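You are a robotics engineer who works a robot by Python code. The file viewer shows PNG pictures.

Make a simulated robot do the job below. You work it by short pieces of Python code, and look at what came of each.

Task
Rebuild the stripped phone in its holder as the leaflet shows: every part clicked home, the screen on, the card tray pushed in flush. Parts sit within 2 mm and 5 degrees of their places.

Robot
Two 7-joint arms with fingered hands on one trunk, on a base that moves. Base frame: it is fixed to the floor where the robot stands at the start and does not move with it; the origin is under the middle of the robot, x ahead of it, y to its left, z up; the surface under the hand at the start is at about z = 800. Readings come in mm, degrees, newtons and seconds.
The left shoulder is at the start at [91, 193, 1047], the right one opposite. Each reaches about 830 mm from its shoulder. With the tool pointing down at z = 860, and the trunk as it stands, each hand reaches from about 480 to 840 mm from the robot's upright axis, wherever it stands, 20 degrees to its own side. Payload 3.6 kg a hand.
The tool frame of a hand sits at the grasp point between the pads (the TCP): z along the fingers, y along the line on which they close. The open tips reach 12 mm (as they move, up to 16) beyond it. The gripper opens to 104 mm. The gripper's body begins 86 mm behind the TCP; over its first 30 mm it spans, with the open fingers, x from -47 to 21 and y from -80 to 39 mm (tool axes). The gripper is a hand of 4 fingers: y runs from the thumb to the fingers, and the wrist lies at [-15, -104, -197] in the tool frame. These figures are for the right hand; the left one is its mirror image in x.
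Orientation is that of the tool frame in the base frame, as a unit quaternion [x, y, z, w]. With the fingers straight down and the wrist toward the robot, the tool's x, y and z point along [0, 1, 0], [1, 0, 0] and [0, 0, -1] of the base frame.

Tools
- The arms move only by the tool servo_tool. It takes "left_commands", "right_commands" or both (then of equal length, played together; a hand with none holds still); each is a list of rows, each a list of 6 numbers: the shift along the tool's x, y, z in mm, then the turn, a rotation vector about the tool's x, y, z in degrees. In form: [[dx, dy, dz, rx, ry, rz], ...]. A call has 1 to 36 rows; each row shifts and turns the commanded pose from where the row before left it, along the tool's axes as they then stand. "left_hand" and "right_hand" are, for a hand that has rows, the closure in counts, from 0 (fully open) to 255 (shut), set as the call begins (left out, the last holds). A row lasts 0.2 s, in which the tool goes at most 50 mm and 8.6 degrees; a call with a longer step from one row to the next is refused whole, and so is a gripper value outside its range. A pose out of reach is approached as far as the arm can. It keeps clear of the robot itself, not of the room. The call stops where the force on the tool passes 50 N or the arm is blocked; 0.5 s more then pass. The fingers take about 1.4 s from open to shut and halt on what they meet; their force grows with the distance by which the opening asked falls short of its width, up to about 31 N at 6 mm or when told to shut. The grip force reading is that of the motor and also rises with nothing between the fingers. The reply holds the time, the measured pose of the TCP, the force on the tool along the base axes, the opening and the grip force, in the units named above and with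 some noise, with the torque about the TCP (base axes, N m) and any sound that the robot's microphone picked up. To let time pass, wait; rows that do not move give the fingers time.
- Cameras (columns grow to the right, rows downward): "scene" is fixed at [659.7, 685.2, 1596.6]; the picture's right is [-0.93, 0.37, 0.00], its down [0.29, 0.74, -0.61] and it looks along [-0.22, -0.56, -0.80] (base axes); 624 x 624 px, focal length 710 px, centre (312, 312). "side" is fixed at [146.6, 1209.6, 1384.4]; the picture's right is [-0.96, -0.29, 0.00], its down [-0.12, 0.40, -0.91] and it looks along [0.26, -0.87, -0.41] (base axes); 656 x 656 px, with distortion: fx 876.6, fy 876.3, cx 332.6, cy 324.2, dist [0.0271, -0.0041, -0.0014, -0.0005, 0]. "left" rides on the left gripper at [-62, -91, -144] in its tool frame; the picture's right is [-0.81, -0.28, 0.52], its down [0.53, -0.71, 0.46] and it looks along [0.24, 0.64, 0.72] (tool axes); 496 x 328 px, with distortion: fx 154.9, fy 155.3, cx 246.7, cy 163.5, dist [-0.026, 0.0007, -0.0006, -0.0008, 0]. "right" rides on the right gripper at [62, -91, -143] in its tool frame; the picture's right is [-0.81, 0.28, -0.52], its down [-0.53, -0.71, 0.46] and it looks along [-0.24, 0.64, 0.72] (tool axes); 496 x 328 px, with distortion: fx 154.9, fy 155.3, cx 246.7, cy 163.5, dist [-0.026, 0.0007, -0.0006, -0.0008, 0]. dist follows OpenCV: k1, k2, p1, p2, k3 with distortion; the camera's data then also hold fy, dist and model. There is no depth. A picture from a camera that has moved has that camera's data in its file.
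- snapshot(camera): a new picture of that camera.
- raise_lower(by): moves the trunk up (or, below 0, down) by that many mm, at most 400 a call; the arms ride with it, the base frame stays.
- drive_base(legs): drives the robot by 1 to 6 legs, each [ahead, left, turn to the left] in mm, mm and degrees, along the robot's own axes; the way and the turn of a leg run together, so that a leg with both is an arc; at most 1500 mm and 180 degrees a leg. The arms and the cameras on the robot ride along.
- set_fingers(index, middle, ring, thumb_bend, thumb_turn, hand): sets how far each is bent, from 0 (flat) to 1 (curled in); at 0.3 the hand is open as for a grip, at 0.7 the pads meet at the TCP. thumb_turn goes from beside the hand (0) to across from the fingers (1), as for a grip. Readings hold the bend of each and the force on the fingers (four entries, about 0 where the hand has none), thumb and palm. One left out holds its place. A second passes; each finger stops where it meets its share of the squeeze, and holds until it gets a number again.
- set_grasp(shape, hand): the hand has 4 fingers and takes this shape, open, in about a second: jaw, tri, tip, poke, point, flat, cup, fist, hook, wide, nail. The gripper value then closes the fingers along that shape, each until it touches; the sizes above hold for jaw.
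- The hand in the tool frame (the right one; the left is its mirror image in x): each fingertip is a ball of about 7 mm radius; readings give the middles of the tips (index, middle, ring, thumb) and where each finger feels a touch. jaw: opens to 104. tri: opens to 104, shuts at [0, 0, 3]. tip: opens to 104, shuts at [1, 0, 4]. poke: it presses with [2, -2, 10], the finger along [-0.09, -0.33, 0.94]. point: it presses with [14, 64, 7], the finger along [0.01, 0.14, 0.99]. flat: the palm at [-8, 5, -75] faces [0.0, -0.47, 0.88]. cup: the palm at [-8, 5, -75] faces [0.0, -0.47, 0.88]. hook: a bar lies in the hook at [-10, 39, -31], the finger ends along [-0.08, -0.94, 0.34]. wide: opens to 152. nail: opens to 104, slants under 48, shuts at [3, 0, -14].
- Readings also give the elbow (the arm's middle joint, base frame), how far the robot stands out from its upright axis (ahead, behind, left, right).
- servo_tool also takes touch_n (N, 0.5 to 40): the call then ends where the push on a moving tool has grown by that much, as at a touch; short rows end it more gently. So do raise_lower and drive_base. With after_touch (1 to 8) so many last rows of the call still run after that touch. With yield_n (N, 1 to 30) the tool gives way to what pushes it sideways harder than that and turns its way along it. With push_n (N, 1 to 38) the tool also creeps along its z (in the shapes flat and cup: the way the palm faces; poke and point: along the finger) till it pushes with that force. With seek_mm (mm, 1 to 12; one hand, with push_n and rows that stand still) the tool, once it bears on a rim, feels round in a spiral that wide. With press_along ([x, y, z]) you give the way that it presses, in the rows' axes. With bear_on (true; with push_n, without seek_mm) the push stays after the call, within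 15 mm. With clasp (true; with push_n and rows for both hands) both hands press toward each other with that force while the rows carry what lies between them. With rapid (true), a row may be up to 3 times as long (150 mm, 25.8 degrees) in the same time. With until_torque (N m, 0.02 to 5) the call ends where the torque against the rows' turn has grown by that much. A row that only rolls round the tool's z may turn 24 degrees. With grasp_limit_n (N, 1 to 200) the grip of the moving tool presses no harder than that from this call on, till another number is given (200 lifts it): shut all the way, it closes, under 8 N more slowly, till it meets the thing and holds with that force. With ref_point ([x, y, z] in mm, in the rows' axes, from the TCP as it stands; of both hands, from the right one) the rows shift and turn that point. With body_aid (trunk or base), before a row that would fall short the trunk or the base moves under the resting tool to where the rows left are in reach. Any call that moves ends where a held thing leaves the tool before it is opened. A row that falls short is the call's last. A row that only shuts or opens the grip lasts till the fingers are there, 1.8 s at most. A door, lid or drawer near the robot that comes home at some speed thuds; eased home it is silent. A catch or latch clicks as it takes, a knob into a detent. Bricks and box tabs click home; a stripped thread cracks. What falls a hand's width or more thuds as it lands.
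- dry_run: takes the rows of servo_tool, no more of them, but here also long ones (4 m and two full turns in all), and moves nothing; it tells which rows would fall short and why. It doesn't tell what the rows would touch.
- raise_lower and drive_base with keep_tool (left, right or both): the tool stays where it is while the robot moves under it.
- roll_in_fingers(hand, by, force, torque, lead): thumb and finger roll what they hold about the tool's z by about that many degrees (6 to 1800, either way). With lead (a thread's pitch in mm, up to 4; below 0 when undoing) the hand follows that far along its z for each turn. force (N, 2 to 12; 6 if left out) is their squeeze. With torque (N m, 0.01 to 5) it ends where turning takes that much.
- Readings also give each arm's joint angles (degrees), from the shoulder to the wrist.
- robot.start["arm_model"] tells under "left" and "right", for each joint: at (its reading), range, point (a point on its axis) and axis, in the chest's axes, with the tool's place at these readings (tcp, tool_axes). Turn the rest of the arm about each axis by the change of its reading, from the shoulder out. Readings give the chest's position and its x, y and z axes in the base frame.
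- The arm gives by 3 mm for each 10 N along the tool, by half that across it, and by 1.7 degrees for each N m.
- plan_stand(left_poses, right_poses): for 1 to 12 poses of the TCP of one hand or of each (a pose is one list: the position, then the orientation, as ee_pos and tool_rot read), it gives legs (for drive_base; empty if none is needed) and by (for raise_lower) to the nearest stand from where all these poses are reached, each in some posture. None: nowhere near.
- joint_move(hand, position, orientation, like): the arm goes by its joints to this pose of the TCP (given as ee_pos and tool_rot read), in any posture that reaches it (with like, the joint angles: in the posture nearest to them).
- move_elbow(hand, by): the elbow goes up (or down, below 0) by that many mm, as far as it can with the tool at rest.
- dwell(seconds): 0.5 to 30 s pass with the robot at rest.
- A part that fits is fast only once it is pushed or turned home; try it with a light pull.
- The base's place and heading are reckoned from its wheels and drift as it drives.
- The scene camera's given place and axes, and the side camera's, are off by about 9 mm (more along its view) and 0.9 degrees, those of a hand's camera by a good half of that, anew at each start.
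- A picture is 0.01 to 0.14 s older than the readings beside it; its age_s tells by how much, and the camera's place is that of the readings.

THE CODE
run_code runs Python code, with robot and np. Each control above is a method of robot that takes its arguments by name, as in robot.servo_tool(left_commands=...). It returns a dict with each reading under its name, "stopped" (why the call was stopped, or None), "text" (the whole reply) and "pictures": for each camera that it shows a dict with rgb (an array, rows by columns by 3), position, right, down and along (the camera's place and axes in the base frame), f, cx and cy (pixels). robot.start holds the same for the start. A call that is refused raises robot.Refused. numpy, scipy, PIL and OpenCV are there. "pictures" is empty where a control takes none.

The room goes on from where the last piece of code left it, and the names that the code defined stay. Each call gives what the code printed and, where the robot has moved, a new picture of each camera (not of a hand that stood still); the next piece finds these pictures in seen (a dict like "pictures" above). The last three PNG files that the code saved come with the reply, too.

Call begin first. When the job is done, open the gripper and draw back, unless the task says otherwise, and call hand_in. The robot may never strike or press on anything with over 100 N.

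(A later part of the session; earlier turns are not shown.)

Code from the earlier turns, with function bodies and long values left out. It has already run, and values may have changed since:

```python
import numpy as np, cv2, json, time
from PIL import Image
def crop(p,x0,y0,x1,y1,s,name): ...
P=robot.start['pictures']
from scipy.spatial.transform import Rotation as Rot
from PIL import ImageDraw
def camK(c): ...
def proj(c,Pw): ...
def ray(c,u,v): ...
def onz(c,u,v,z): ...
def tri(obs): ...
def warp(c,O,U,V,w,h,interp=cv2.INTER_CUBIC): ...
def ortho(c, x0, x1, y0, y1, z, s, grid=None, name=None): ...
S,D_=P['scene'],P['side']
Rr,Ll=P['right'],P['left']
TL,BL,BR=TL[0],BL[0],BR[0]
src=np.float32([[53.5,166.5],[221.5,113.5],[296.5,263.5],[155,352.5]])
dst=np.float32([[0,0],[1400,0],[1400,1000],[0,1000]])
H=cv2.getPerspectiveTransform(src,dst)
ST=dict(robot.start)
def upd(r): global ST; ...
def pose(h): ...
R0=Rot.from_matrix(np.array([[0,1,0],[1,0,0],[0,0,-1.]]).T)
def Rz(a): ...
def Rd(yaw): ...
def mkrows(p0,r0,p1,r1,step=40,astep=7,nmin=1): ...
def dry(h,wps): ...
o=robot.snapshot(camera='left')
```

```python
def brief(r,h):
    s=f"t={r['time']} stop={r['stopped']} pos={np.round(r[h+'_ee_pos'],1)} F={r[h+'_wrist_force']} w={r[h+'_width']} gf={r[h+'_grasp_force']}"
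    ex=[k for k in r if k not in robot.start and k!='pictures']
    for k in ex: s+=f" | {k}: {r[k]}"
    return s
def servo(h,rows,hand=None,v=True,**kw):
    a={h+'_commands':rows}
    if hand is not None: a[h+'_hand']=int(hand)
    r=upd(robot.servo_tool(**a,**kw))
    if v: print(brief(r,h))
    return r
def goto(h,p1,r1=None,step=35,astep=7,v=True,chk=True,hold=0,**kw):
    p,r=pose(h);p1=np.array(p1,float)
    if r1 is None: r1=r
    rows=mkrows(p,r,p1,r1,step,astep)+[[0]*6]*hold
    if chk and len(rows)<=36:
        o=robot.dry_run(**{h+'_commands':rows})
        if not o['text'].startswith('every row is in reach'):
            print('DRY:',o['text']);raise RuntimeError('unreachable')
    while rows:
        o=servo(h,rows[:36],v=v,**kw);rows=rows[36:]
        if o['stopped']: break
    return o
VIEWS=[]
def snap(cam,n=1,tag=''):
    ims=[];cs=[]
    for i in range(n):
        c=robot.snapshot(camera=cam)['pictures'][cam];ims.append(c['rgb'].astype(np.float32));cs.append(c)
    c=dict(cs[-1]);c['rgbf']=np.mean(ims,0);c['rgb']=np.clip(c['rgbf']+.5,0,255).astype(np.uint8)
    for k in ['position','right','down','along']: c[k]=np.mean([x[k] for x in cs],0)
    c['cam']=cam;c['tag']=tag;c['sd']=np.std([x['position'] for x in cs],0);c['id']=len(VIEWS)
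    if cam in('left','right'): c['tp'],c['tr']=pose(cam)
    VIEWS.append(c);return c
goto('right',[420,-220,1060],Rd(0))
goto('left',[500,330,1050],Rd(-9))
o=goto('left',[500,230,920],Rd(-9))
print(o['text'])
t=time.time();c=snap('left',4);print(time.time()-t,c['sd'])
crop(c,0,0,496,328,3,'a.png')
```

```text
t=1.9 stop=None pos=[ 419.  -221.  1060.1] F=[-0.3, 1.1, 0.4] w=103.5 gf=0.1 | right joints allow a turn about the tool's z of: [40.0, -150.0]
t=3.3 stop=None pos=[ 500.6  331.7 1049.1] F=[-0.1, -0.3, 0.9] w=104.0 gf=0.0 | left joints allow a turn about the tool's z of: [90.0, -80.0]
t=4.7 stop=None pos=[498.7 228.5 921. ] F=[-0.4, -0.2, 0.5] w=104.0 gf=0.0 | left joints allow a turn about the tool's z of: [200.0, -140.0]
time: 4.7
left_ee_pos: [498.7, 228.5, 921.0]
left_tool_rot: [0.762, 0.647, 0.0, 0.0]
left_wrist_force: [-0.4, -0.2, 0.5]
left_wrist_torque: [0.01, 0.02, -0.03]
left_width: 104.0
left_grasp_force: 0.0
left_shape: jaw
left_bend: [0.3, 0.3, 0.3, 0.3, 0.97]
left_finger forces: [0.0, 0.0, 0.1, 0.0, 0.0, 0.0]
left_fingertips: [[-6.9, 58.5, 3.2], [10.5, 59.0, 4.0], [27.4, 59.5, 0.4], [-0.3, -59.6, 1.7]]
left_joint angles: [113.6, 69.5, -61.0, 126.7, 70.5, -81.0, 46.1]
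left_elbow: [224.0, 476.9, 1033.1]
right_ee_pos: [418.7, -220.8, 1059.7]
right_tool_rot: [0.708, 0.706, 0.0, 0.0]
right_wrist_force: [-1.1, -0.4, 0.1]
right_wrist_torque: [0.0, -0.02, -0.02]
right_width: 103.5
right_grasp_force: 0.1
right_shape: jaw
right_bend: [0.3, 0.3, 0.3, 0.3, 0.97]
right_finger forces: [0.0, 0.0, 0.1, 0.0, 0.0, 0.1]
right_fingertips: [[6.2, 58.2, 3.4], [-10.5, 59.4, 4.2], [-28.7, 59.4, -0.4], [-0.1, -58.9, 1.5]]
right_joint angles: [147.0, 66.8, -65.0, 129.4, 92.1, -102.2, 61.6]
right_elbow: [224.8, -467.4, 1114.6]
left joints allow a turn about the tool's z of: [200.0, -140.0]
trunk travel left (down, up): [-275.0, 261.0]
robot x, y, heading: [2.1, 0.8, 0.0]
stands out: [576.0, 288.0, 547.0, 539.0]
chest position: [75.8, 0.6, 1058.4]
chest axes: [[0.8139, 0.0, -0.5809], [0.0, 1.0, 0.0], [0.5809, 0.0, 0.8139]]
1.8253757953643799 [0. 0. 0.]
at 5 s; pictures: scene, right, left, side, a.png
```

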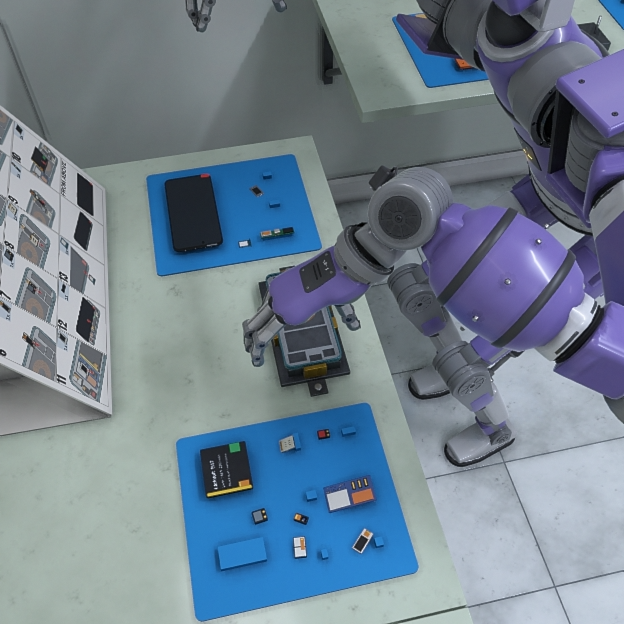

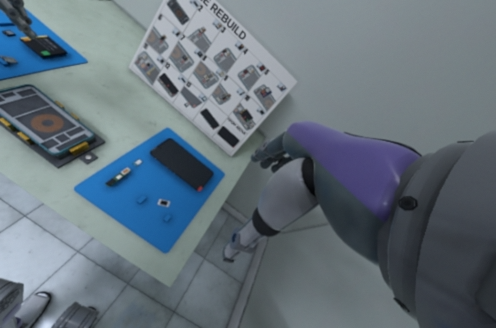

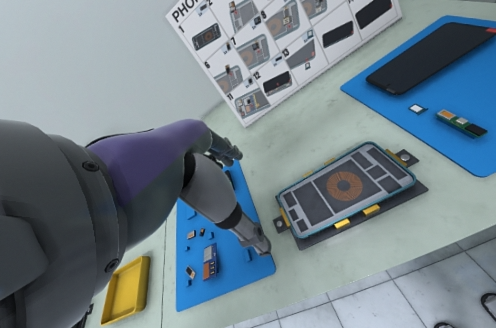

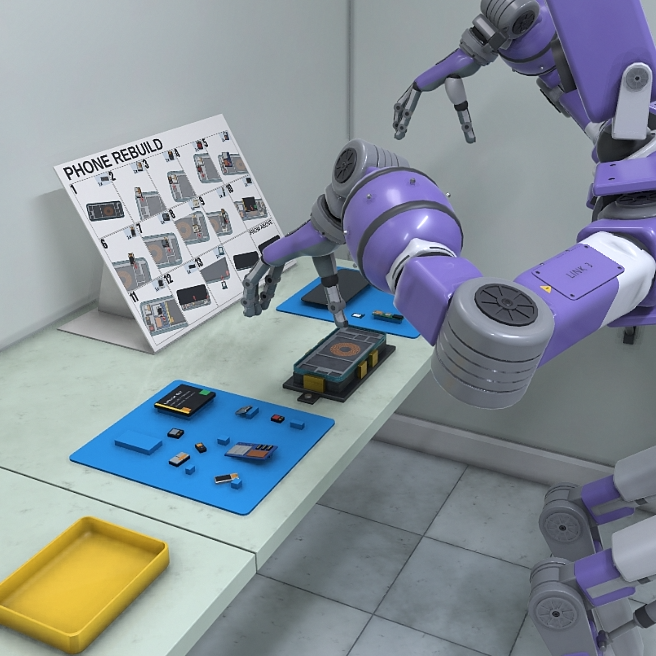

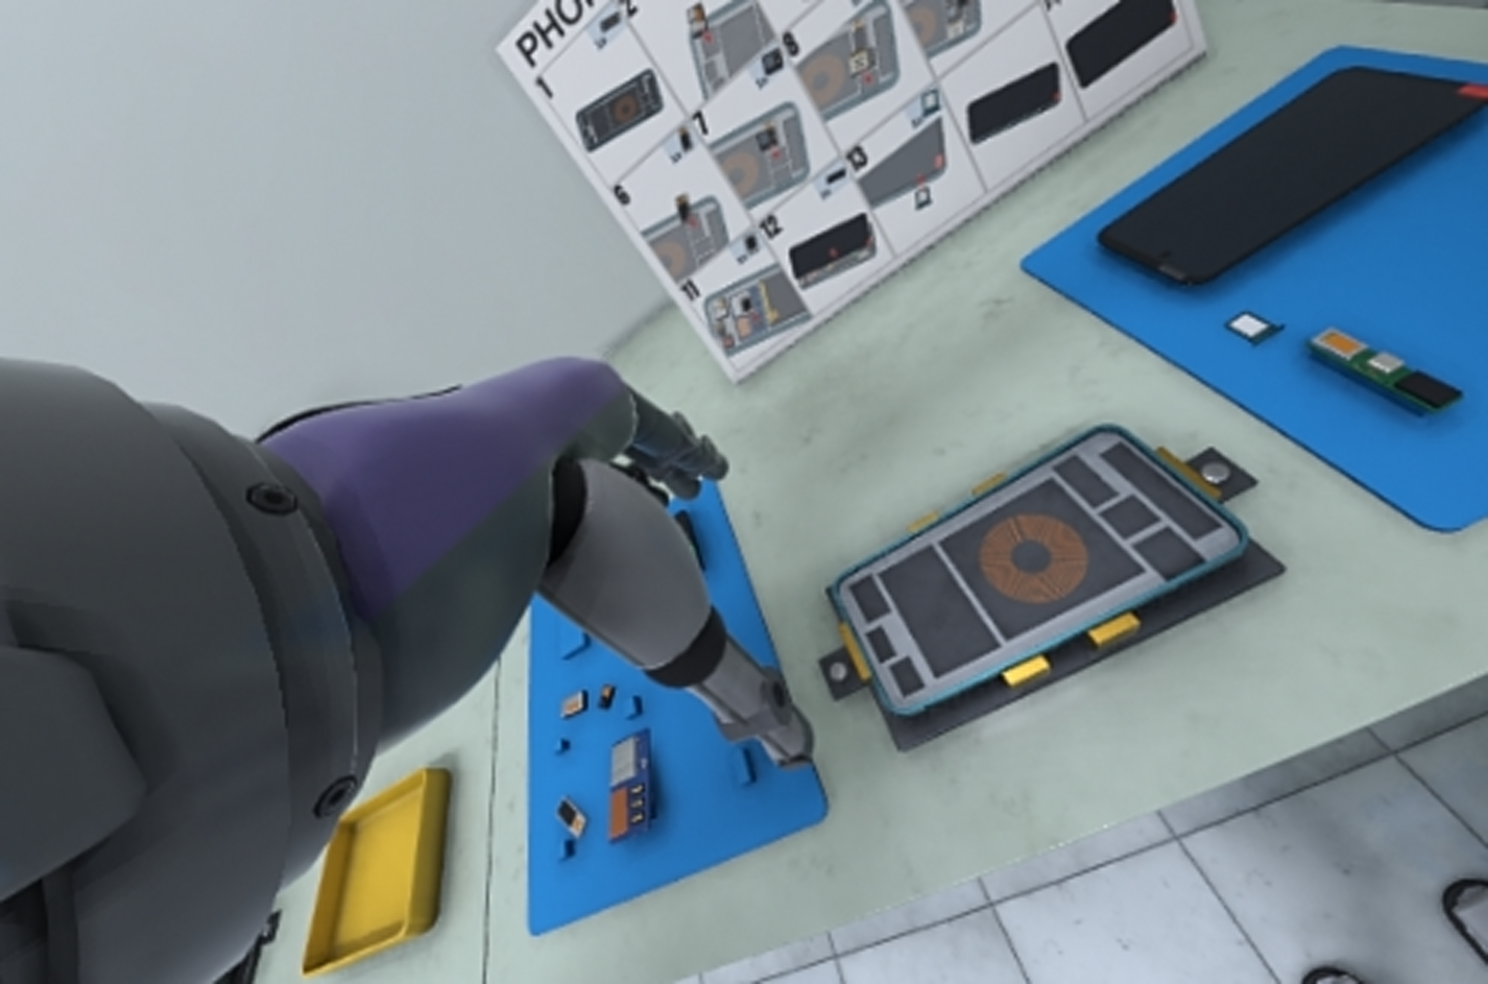

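```python
AM=robot.start['arm_model']
def rotm(ax,a):
    x,y,z=ax;c=np.cos(a);s=np.sin(a);C=1-c
    return np.array([[c+x*x*C,x*y*C-z*s,x*z*C+y*s],[y*x*C+z*s,c+y*y*C,y*z*C-x*s],[z*x*C-y*s,z*y*C+x*s,c+z*z*C]])
for h in AM:
    AM[h]['axn']=[np.array(a)/np.linalg.norm(a) for a in AM[h]['axis']];AM[h]['pt']=np.array(AM[h]['point'])
def fk(h,q,chest=None):
    m=AM[h];Rm=np.eye(3);t=np.zeros(3);pts=[]
    for i in range(7):
        p=m['pt'][i];pts.append(Rm@p+t)
        Ri=rotm(m['axn'][i],np.radians(q[i]-m['at'][i]))
        t=Rm@(p-Ri@p)+t;Rm=Rm@Ri
    Cp=np.array(ST['chest position']);CR=np.array(ST['chest axes']).T
    tcp=CR@(Rm@np.array(m['tcp'])+t)+Cp;TR=CR@Rm@np.array(m['tool_axes']).T
    return tcp,TR,np.array(pts)@CR.T+Cp
for h in ['left','right']:
    a,b,c_=fk(h,ST[h+'_joint angles']);print(a,pose(h)[0],np.degrees((Rot.from_matrix(b).inv()*pose(h)[1]).as_rotvec()));print(c_,ST[h+'_elbow'])
    print(pose(h)[1].inv().apply(c_-pose(h)[0]))
p,r=pose('left');c=VIEWS[-1]
CAMT={'left':(r.inv().apply(c['position']-p),r.inv().as_matrix()@np.array([c['right'],c['down'],c['along']]).T)}
print(CAMT)
cs=[robot.snapshot(camera='left')['pictures']['left'] for i in range(3)]
print([np.abs(cs[i]['rgb'].astype(int)-cs[0]['rgb']).mean() for i in range(3)],[x['position'] for x in cs],[x['age_s'] for x in cs])
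for i in range(4):
    r=upd(robot.dwell(seconds=0.5));print(r['left_ee_pos'],r['left_tool_rot'],r['left_wrist_force'],r['time'])
```

```text
[499.09 229.49 922.63] [498.7 228.5 921. ] [ 0.06 -0.    0.09]
[[  92.08  125.2  1046.78]
 [  92.08  193.2  1046.78]
 [ 124.16  280.89 1040.  ]
 [ 225.25  476.51 1033.14]
 [ 296.69  418.85 1063.29]
 [ 398.2   261.18 1119.71]
 [ 431.    255.82 1075.84]] [224.0, 476.9, 1033.1]
[[-167.87 -384.49 -125.78]
 [-100.77 -395.52 -125.78]
 [  -9.04 -378.08 -119.  ]
 [ 200.38 -310.04 -112.14]
 [ 155.07 -230.2  -142.29]
 [  15.95 -104.47 -198.71]
 [  15.98  -71.24 -154.84]]
[ 419.56 -220.33 1059.91] [ 418.7 -220.8 1059.7] [-0.08  0.02  0.03]
[[  92.08 -124.   1046.78]
 [  92.08 -192.   1046.78]
 [ 126.37 -277.96 1060.3 ]
 [ 224.5  -468.39 1112.19]
 [ 267.01 -403.25 1169.56]
 [ 315.39 -234.97 1257.37]
 [ 348.34 -235.08 1213.37]] [224.8, -467.4, 1114.6]
[[  95.88 -326.89   12.92]
 [  27.88 -326.7    12.92]
 [ -57.99 -292.17   -0.6 ]
 [-248.14 -193.5   -52.49]
 [-182.88 -151.17 -109.86]
 [ -14.46 -103.27 -197.67]
 [ -14.48  -70.32 -153.67]]
{'left': (array([ -62.05,  -91.45, -143.3 ]), array([[-0.81,  0.53,  0.25],
       [-0.27, -0.71,  0.64],
       [ 0.52,  0.45,  0.72]]))}
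[np.float64(0.0), np.float64(14.180996754523997), np.float64(1.0581173780487805)] [array([ 398.4,  182.1, 1064.3]), array([ 398.4,  182.1, 1064.3]), array([ 398.4,  182.1, 1064.3])] [0.032, 0.032, 0.032]
[498.6, 228.7, 921.2] [0.762, 0.647, -0.001, 0.001] [-0.4, 0.4, 0.6] 5.2
[498.6, 228.8, 921.1] [0.762, 0.647, -0.001, 0.001] [1.4, 0.4, 0.5] 5.7
[498.6, 228.8, 921.2] [0.762, 0.647, -0.001, 0.001] [0.7, 0.1, 0.8] 6.2
[498.6, 228.8, 921.2] [0.762, 0.647, -0.001, 0.001] [1.1, -0.3, 0.5] 6.7
at 7 s; pictures: scene, side
```

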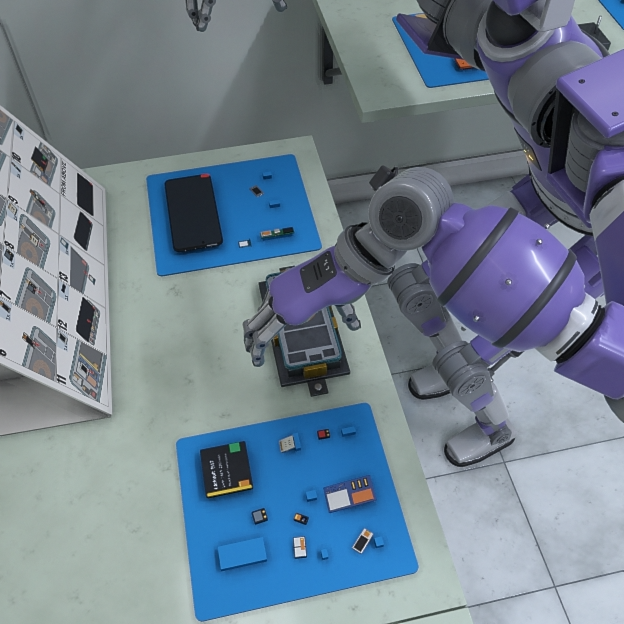

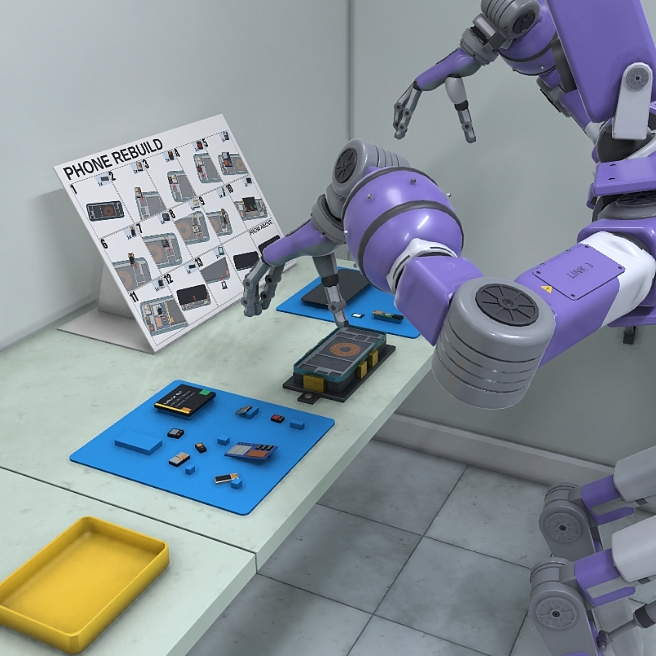

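```python
from scipy.optimize import minimize,least_squares
LU=(BR-BL);LU[2]=0;LU/=np.linalg.norm(LU);LV=(BL-TL);LV-=LU*(LV@LU);LV/=np.linalg.norm(LV);LN=np.cross(LV,LU)
if LN[0]>0: LN=-LN
print(LU,LV,LN)
def leafpt(u,v): return BL+LU*u+LV*(v-297)   # u from left 0..420, v from top 0..297
HP=np.array([[x,y,z] for x in(-24,47) for y in(-68,74) for z in (11,-129)],float)
def camat(h,p,R):
    c=dict(P[h]);c['position']=p+R@CAMT[h][0];M=R@CAMT[h][1];c['right'],c['down'],c['along']=M.T;return c
def viewres(c,T,U,V):
    uv=proj(c,np.array([T,T+U,T+V]));J=np.array([uv[1]-uv[0],uv[2]-uv[0]])
    if np.isnan(J).any(): return np.array([-1000,-1000.]),np.zeros(2)
    return uv[0],np.linalg.svd(J)[1]
def planview(T,U,V,planes,hp=HP,h='left',box=(285,430,60,270),q0=None,wq=2e-5):
    q0=np.array(ST[h+'_joint angles'] if q0 is None else q0);rng=np.array(AM[h]['range'])
    def parts(q):
        p,R,J=fk(h,q);c=camat(h,p,R);uv,s=viewres(c,T,U,V)
        pts=np.vstack([hp@R.T+p,c['position'],J[5],J[4],J[3],(J[4]+J[5])/2]);rad=np.r_[np.zeros(len(hp)),25,55,70,75,70]
        cl=np.concatenate([(pts-o)@n-rad-m for o,n,m in planes])
        return p,R,uv,s,cl
    def res(q):
        p,R,uv,s,cl=parts(q)
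        return np.r_[3/(s[1]+.2),1/(s[0]+.2),np.minimum(cl,0)*.3,np.maximum(0,[box[0]-uv[0],uv[0]-box[1],box[2]-uv[1],uv[1]-box[3]])*.1,(q-q0)*np.sqrt(wq)]
    o=least_squares(res,np.clip(q0,rng[:,0]+11,rng[:,1]-11),bounds=(rng[:,0]+10,rng[:,1]-10),diff_step=1e-4,max_nfev=150)
    p,R,uv,s,cl=parts(o.x)
    print('view',p,'z',R[:,2],'y',R[:,1],'uv',uv,'res',s,'cl',cl.min().round(1),'q',o.x.round(0))
    return p,Rot.from_matrix(R),o.x
PL=[(np.array([0,0,840.]),np.array([0,0,1.]),20),(BL,LN,40)]
plans=[];q=None
for u,v in [(130,90),(290,90),(290,175),(130,175),(60,250),(210,250)]:
    a=planview(leafpt(u,v),LU,LV,PL,q0=q);q=a[2];plans.append(a)
print(dry('left',[(a[0],a[1]) for a in plans])['text'])
```

```text
[-0.2  -0.98  0.  ] [-0.47  0.1  -0.88] [-0.86  0.17  0.48]
view [ 791.73  178.25 1056.72] z [ 0.61  0.72 -0.34] y [ 0.52 -0.04  0.85] uv [430.64  59.82] res [3.37 2.17] cl -0.0 q [119.  16. -80.  66. -22. -83.  63.]
view [ 791.73  178.29 1056.77] z [ 0.61  0.72 -0.34] y [ 0.52 -0.04  0.85] uv [-1000. -1000.] res [0. 0.] cl 0.0 q [119.  16. -80.  66. -22. -83.  63.]
view [ 791.73  178.29 1056.77] z [ 0.61  0.72 -0.34] y [ 0.52 -0.04  0.85] uv [-1000. -1000.] res [0. 0.] cl 0.0 q [119.  16. -80.  66. -22. -83.  63.]
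view [ 791.73  178.29 1056.77] z [ 0.61  0.72 -0.34] y [ 0.52 -0.04  0.85] uv [-1000. -1000.] res [0. 0.] cl 0.0 q [119.  16. -80.  66. -22. -83.  63.]
view [ 791.73  178.29 1056.77] z [ 0.61  0.72 -0.34] y [ 0.52 -0.04  0.85] uv [-1000. -1000.] res [0. 0.] cl 0.0 q [119.  16. -80.  66. -22. -83.  63.]
view [ 791.73  178.29 1056.77] z [ 0.61  0.72 -0.34] y [ 0.52 -0.04  0.85] uv [-1000. -1000.] res [0. 0.] cl 0.0 q [119.  16. -80.  66. -22. -83.  63.]
every row is in reach
left fingertips at the last pose, as now bent (base frame): [[828.0, 175.0, 1103.0], [819.0, 187.0, 1110.0], [807.0, 196.0, 1119.0], [763.0, 183.0, 1006.0]]
at 7 s; pictures: scene, side
```

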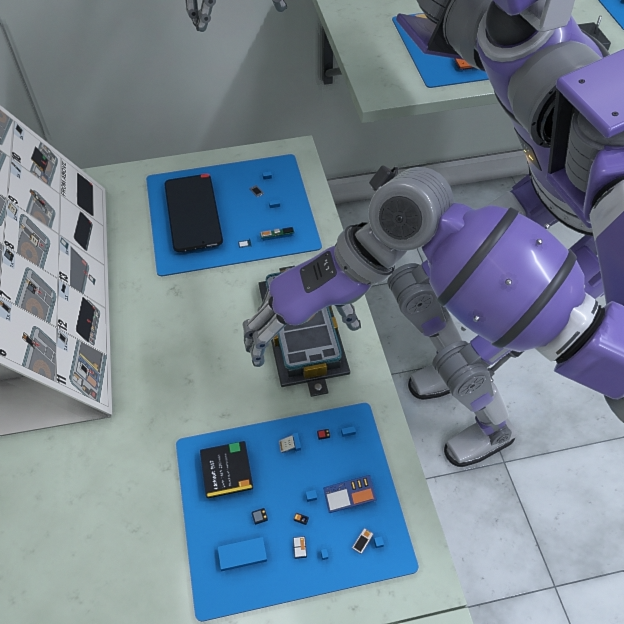

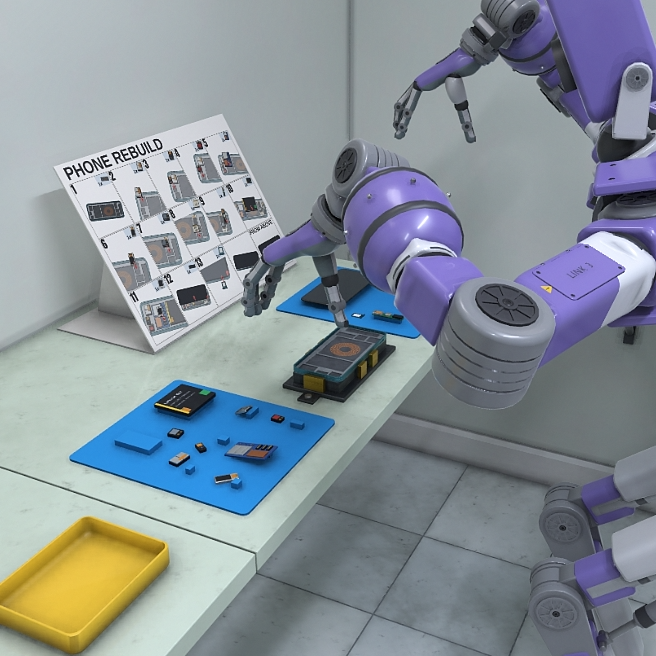

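```python
def ik(h,p,r,q0,w=0.02):
    rng=np.array(AM[h]['range']);Rm=r.as_matrix();q0=np.clip(q0,rng[:,0]+1,rng[:,1]-1)
    def res(q):
        a,b,J=fk(h,q);return np.r_[a-p,Rot.from_matrix(b.T@Rm).as_rotvec()*200,(q-q0)*w]
    o=least_squares(res,q0,bounds=(rng[:,0],rng[:,1]));return o.x,np.linalg.norm(o.fun[:6])
a0=plans[0];plans=[]
for u,v in [(130,90),(210,90),(300,90),(370,90),(370,170),(290,170),(210,170),(130,170),(50,170),(50,250),(130,250),(210,250)]:
    q,e=ik('left',a0[0]+leafpt(u,v)-leafpt(130,90),a0[1],a0[2])
    a=planview(leafpt(u,v),LU,LV,PL,q0=q,box=(285,400,90,240),wq=3e-5);plans.append(a)
print(dry('left',[(np.array([600,200,1050.]),Rd(20))]+[(a[0],a[1]) for a in plans])['text'])
```

```text
view [ 809.65  138.1  1097.5 ] z [0.62 0.79 0.01] y [ 0.41 -0.33  0.85] uv [400.7   89.88] res [3.14 2.69] cl -0.1 q [120.   7. -86.  50. -39. -76.  62.]
view [ 799.1    38.92 1115.26] z [0.69 0.71 0.17] y [ 0.34 -0.52  0.79] uv [400.71  89.89] res [3.14 2.7 ] cl -0.1 q [122.  -2. -91.  45. -43. -73.  59.]
view [ 783.59 -105.31 1139.64] z [0.79 0.41 0.46] y [ 0.13 -0.84  0.53] uv [400.65  89.89] res [3.15 2.66] cl -0.1 q [123. -12. -98.  36. -57. -58.  61.]
view [ 777.91   81.58 1061.46] z [ 0.48  0.81 -0.33] y [0.5  0.05 0.87] uv [-1000. -1000.] res [0. 0.] cl 0.0 q [125. -11. -90.  32. -16. -89.  68.]
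view [725.68   5.18 995.65] z [ 0.56  0.75 -0.34] y [0.49 0.03 0.87] uv [-1000. -1000.] res [0. 0.] cl 0.0 q [ 114.  -12.  -83.   49.  -29. -100.   67.]
view [ 746.69  -44.16 1052.96] z [0.71 0.66 0.25] y [ 0.3  -0.61  0.74] uv [400.7   89.87] res [3.13 2.7 ] cl -0.1 q [115.  -8. -95.  49. -49. -81.  55.]
view [ 757.29   55.02 1038.79] z [0.63 0.77 0.1 ] y [ 0.4  -0.43  0.81] uv [400.69  89.86] res [3.1  2.74] cl -0.1 q [114.   2. -92.  58. -44. -88.  56.]
view [ 770.49  143.33 1029.85] z [0.6  0.8  0.02] y [ 0.43 -0.34  0.84] uv [400.69  89.87] res [3.11 2.73] cl -0.1 q [113.  13. -88.  63. -43. -86.  59.]
view [ 784.06  225.35 1026.09] z [ 0.56  0.83 -0.02] y [ 0.46 -0.3   0.84] uv [400.67  89.85] res [3.09 2.75] cl -0.1 q [113.  21. -86.  64. -41. -82.  63.]
view [733.53 233.99 930.77] z [ 0.65  0.66 -0.38] y [ 0.52 -0.02  0.85] uv [401.81 154.42] res [2.06 1.69] cl -0.2 q [105.  32. -83.  87. -29. -88.  74.]
view [714.53 157.11 930.4 ] z [ 0.59  0.71 -0.39] y [ 0.55 -0.01  0.83] uv [401.91 146.12] res [2.09 1.72] cl -0.2 q [106.  20. -84.  84. -29. -99.  67.]
view [695.58  78.93 933.17] z [ 0.53  0.76 -0.38] y [ 0.59 -0.02  0.81] uv [401.98 134.66] res [2.13 1.75] cl -0.3 q [ 105.    6.  -82.   76.  -32. -105.   59.]
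every row is in reach
left fingertips at the last pose, as now bent (base frame): [[736.0, 76.0, 976.0], [727.0, 88.0, 985.0], [715.0, 96.0, 995.0], [663.0, 82.0, 885.0]]
at 7 s; pictures: scene, side
```

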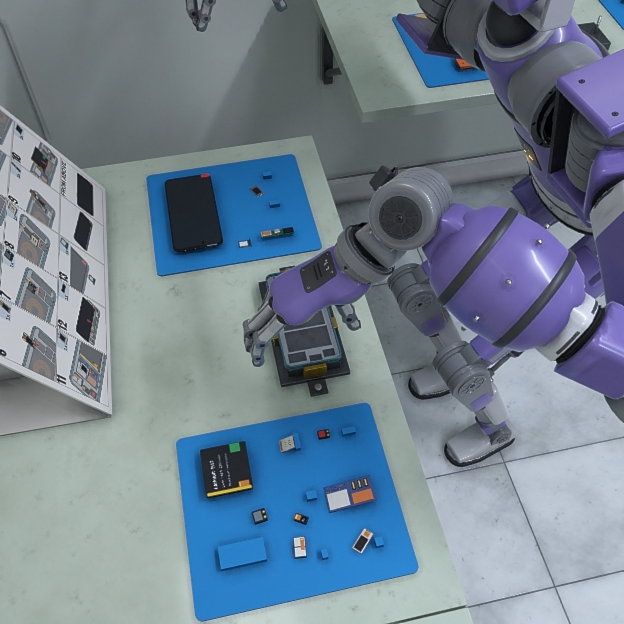

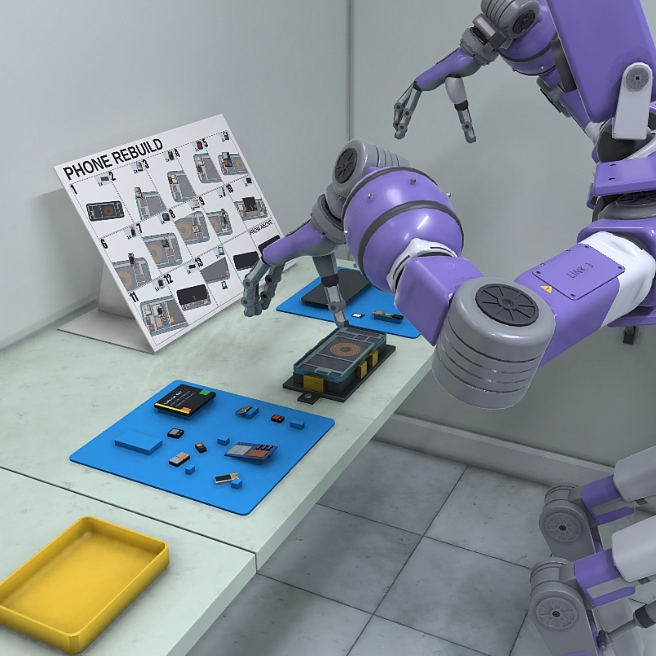

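```python
goto('left',[600,200,1080.],Rd(20))
goto('left',plans[0][0]+LN*90,plans[0][1])
goto('left',plans[0][0]+LN*25,plans[0][1],hold=2)
c=snap('left',3,'leaf');print(ST['left_joint angles'],ST['left_elbow'])
def leafview(c,u0,u1,v0,v1,s,name=None):
    im=warp(c,leafpt(u0,v0),LU/s,LV/s,int((u1-u0)*s),int((v1-v0)*s))
    if name: Image.fromarray(im).save(name)
    return im
leafview(c,20,260,10,190,6,'a.png');
```

```text
t=8.5 stop=None pos=[ 601.3  197.8 1079.9] F=[0.3, -0.3, 0.1] w=104.0 gf=0.0 | left joints allow a turn about the tool's z of: [120.0, -80.0]
t=11.5 stop=None pos=[ 731.9  157.1 1142.6] F=[0.1, -0.1, 0.0] w=104.0 gf=0.1 | left joints allow a turn about the tool's z of: [140.0, -60.0]
t=12.5 stop=None pos=[ 786.9  141.8 1108.7] F=[0.1, 0.4, 0.4] w=104.0 gf=0.1 | left_mean force: [0.7, 0.03, 0.24] | right_mean force: [0.12, -0.1, 0.07] | left joints allow a turn about the tool's z of: [120.0, -30.0]
[135.1, 8.4, -116.2, 59.9, -12.2, -86.9, 72.7] [396.4, 212.4, 1094.1]
at 12 s; pictures: scene, left, side, a.png
```

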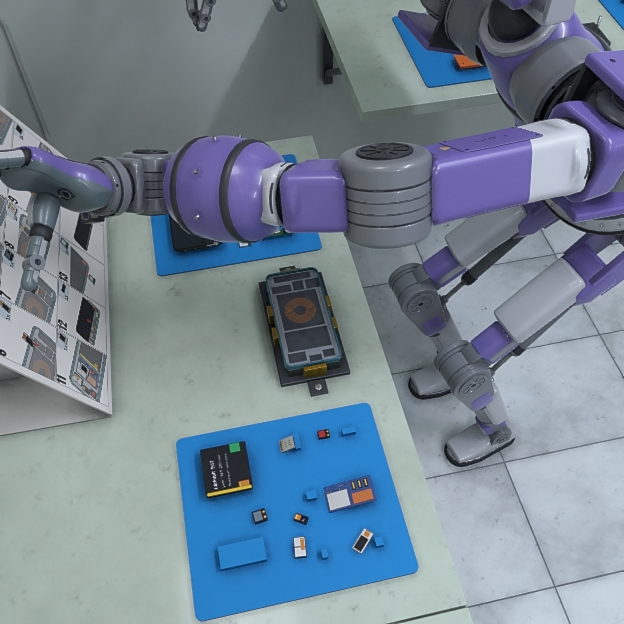

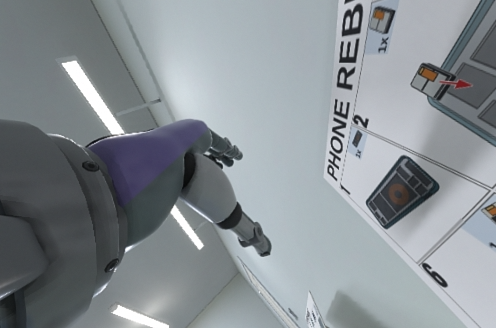

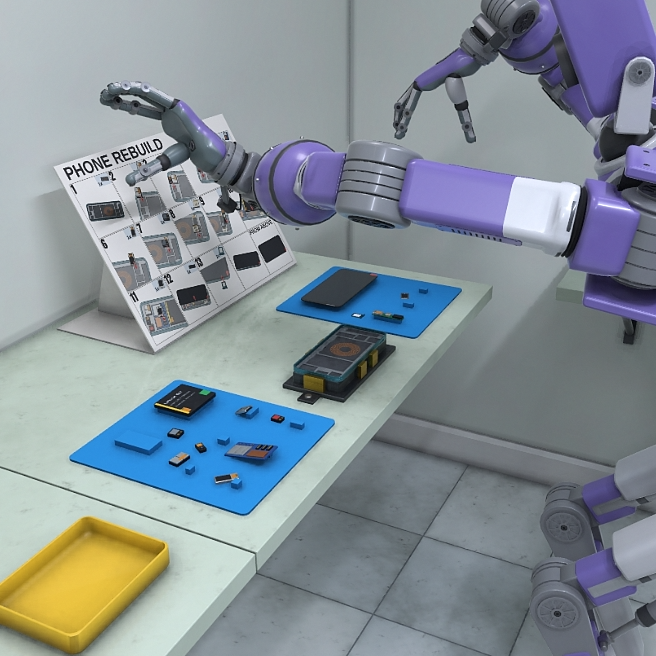

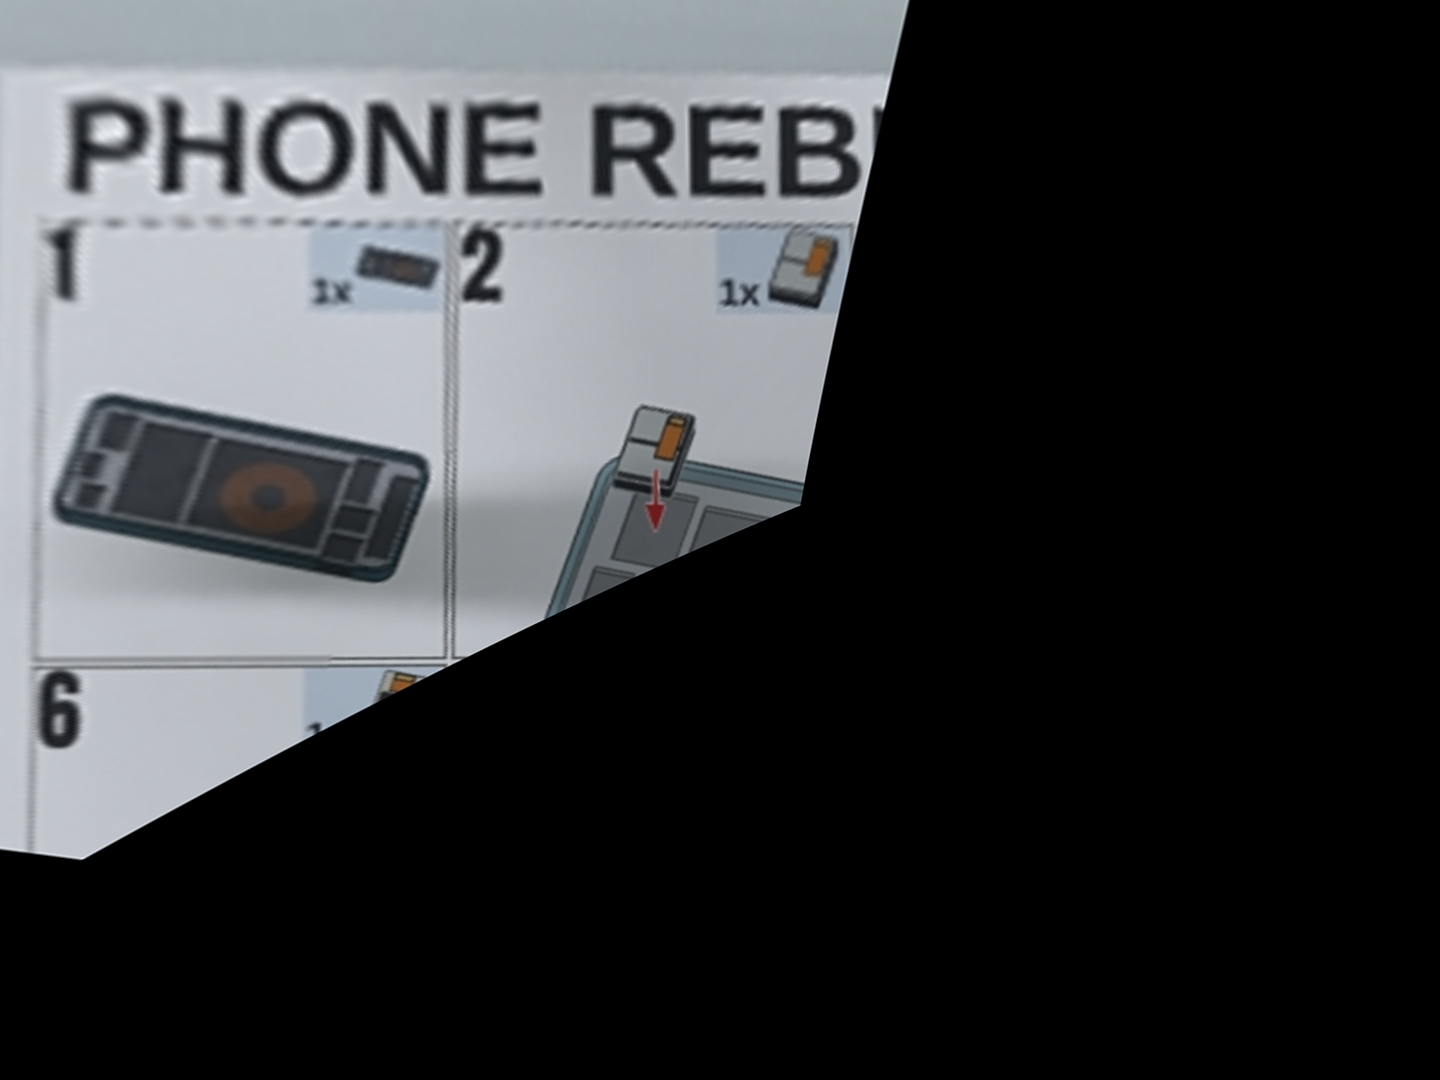

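```python
LC=[]
for i in [1,2]:
    goto('left',plans[i][0]+LN*35+LV*20+LU*15,plans[i][1],hold=2,v=False)
    LC.append(snap('left',3,'leaf'));print(ST['left_joint angles'],ST['left_elbow'],ST['left_ee_pos'])
goto('left',plans[5][0]+LN*45+LV*10+LU*35,plans[5][1],hold=2,v=False)
LC.append(snap('left',3,'leaf'));print(ST['left_joint angles'],ST['left_elbow'],ST['left_ee_pos'])
leafview(LC[0],120,320,10,160,7,'a.png');leafview(LC[1],220,420,10,160,7,'b.png');leafview(LC[2],220,420,80,230,7,'c.png');
```

```text
[135.8, 0.4, -117.4, 62.9, -17.1, -89.7, 65.2] [399.1, 170.3, 1093.1] [757.1, 32.3, 1114.3]
[128.4, -5.1, -104.6, 57.2, -45.2, -68.5, 51.6] [400.3, 136.1, 1051.5] [740.7, -112.1, 1137.7]
[112.7, -6.2, -90.6, 63.4, -51.9, -87.2, 43.7] [388.3, 130.8, 980.4] [696.6, -70.7, 1065.7]
at 17 s; pictures: scene, left, side, a.png, b.png, c.png
```

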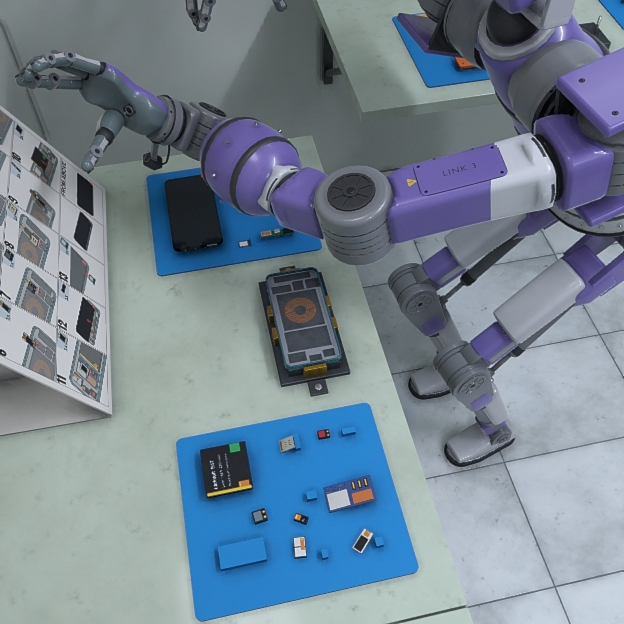

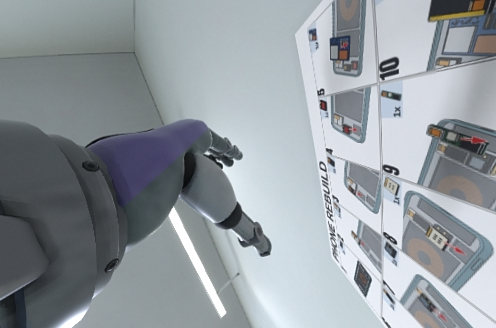

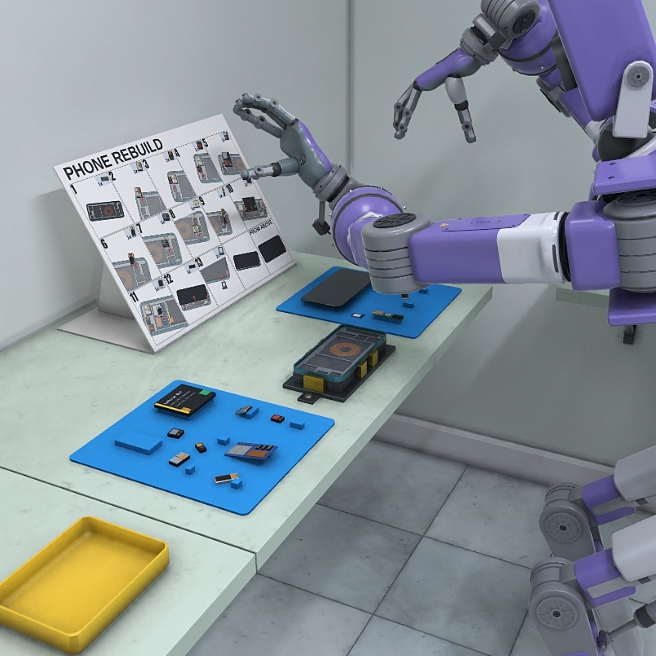

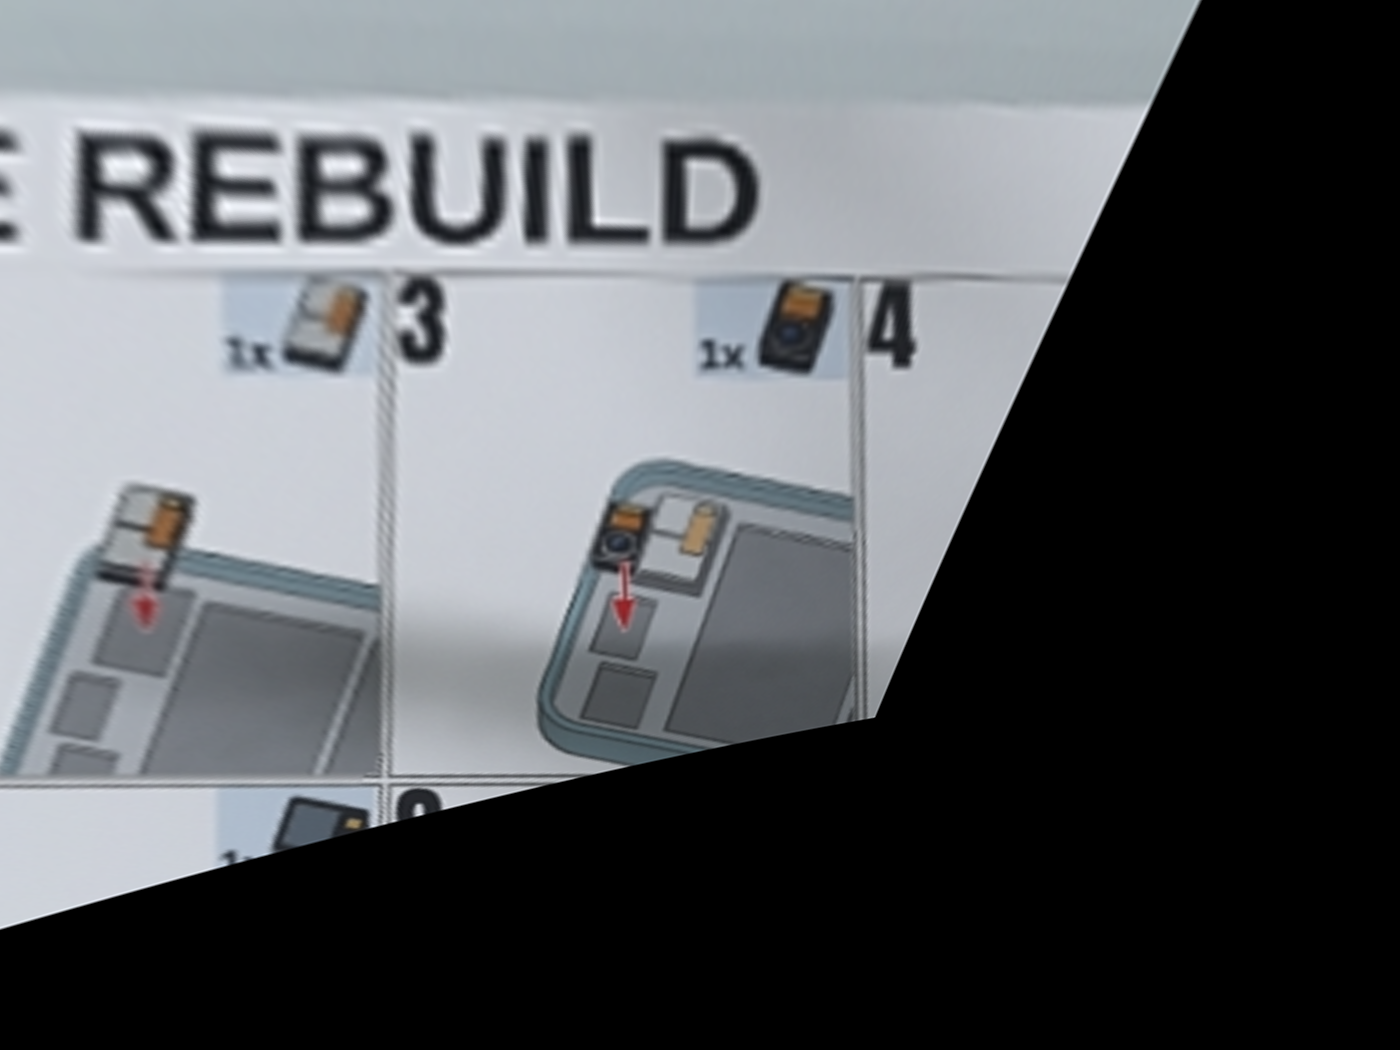

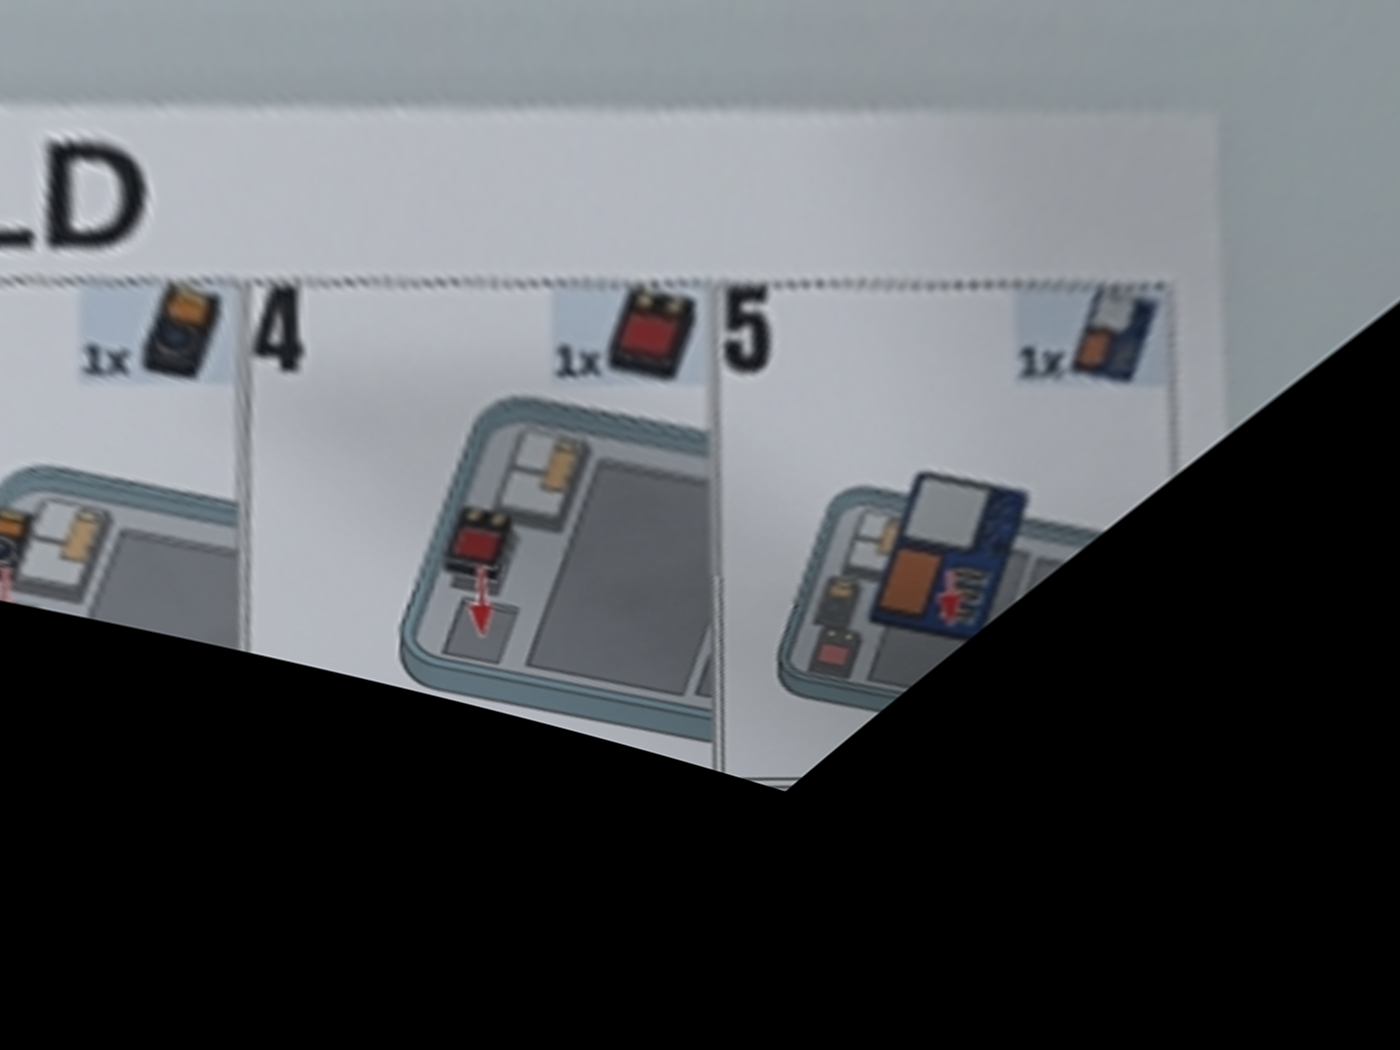

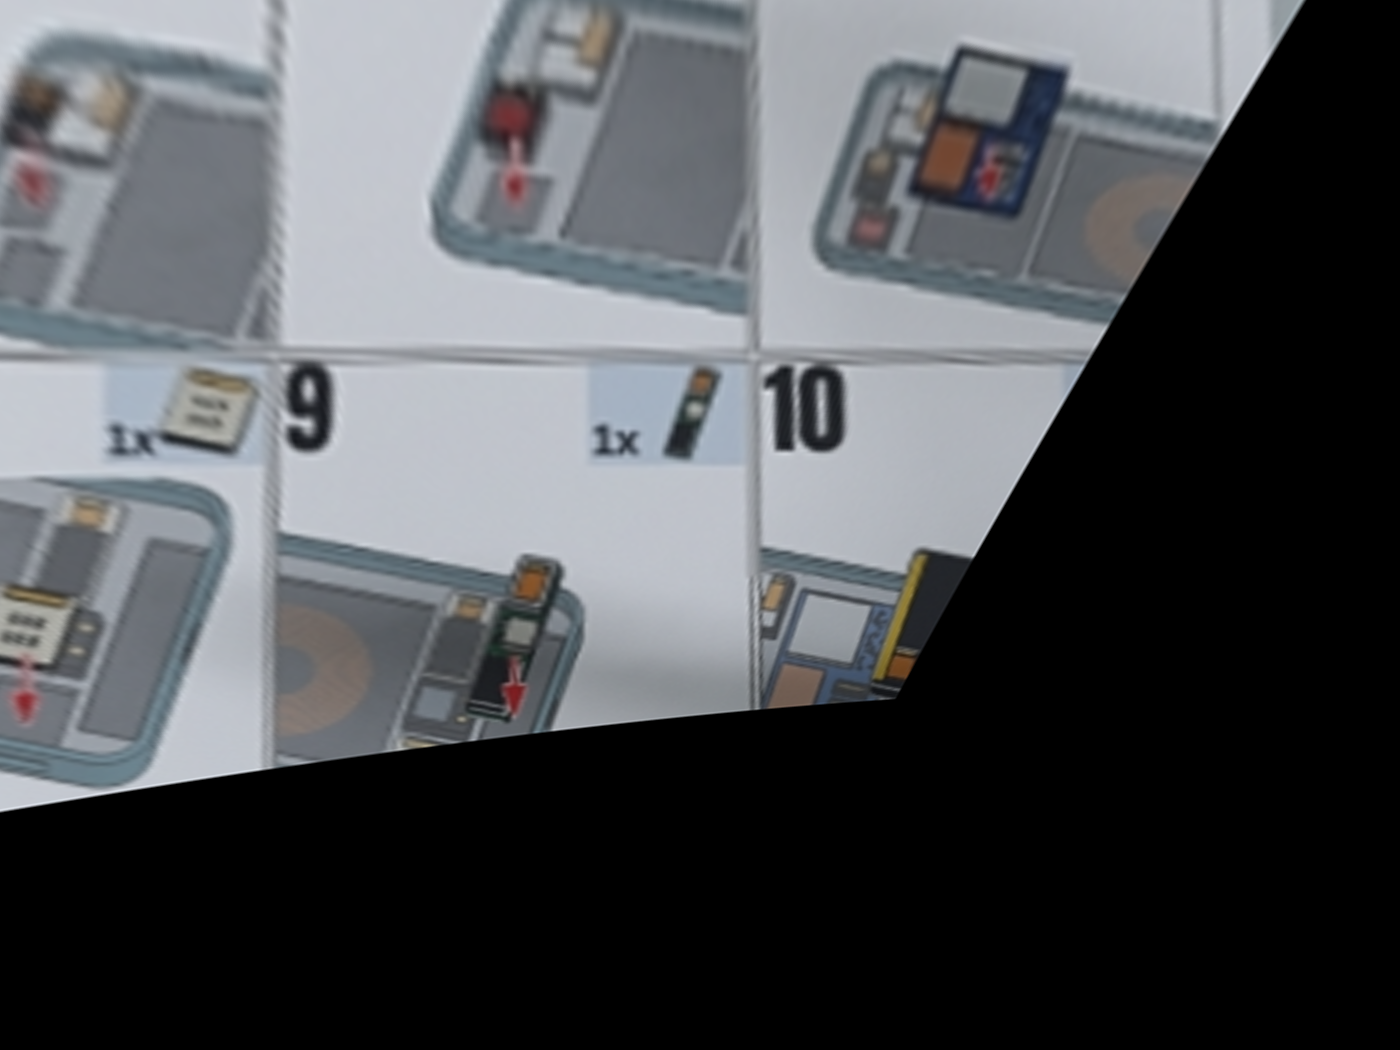

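```python
for i in [6,7]:
    goto('left',plans[i][0]+LN*30+LV*15+LU*15,plans[i][1],hold=2,v=False)
    LC.append(snap('left',3,'leaf'));print(ST['left_joint angles'],ST['left_elbow'],ST['left_ee_pos'])
goto('left',plans[9][0]+LN*10+LU*25,plans[9][1],hold=2,v=False)
LC.append(snap('left',3,'leaf'));print(ST['left_joint angles'],ST['left_elbow'],ST['left_ee_pos'])
leafview(LC[3],120,290,100,230,8,'a.png');leafview(LC[4],10,190,100,230,8,'b.png');leafview(LC[5],0,150,180,300,9,'c.png');
```

```text
[110.2, 5.3, -85.9, 69.6, -50.1, -91.5, 47.4] [391.5, 191.2, 965.0] [719.7, 45.2, 1040.4]
[108.8, 16.4, -82.2, 75.5, -47.3, -89.6, 51.5] [385.6, 249.0, 961.0] [734.8, 138.8, 1029.7]
[99.3, 29.4, -74.2, 90.3, -34.6, -88.6, 66.9] [349.9, 320.1, 929.9] [720.6, 208.8, 934.0]
at 21 s; pictures: scene, left, side, a.png, b.png, c.png
```

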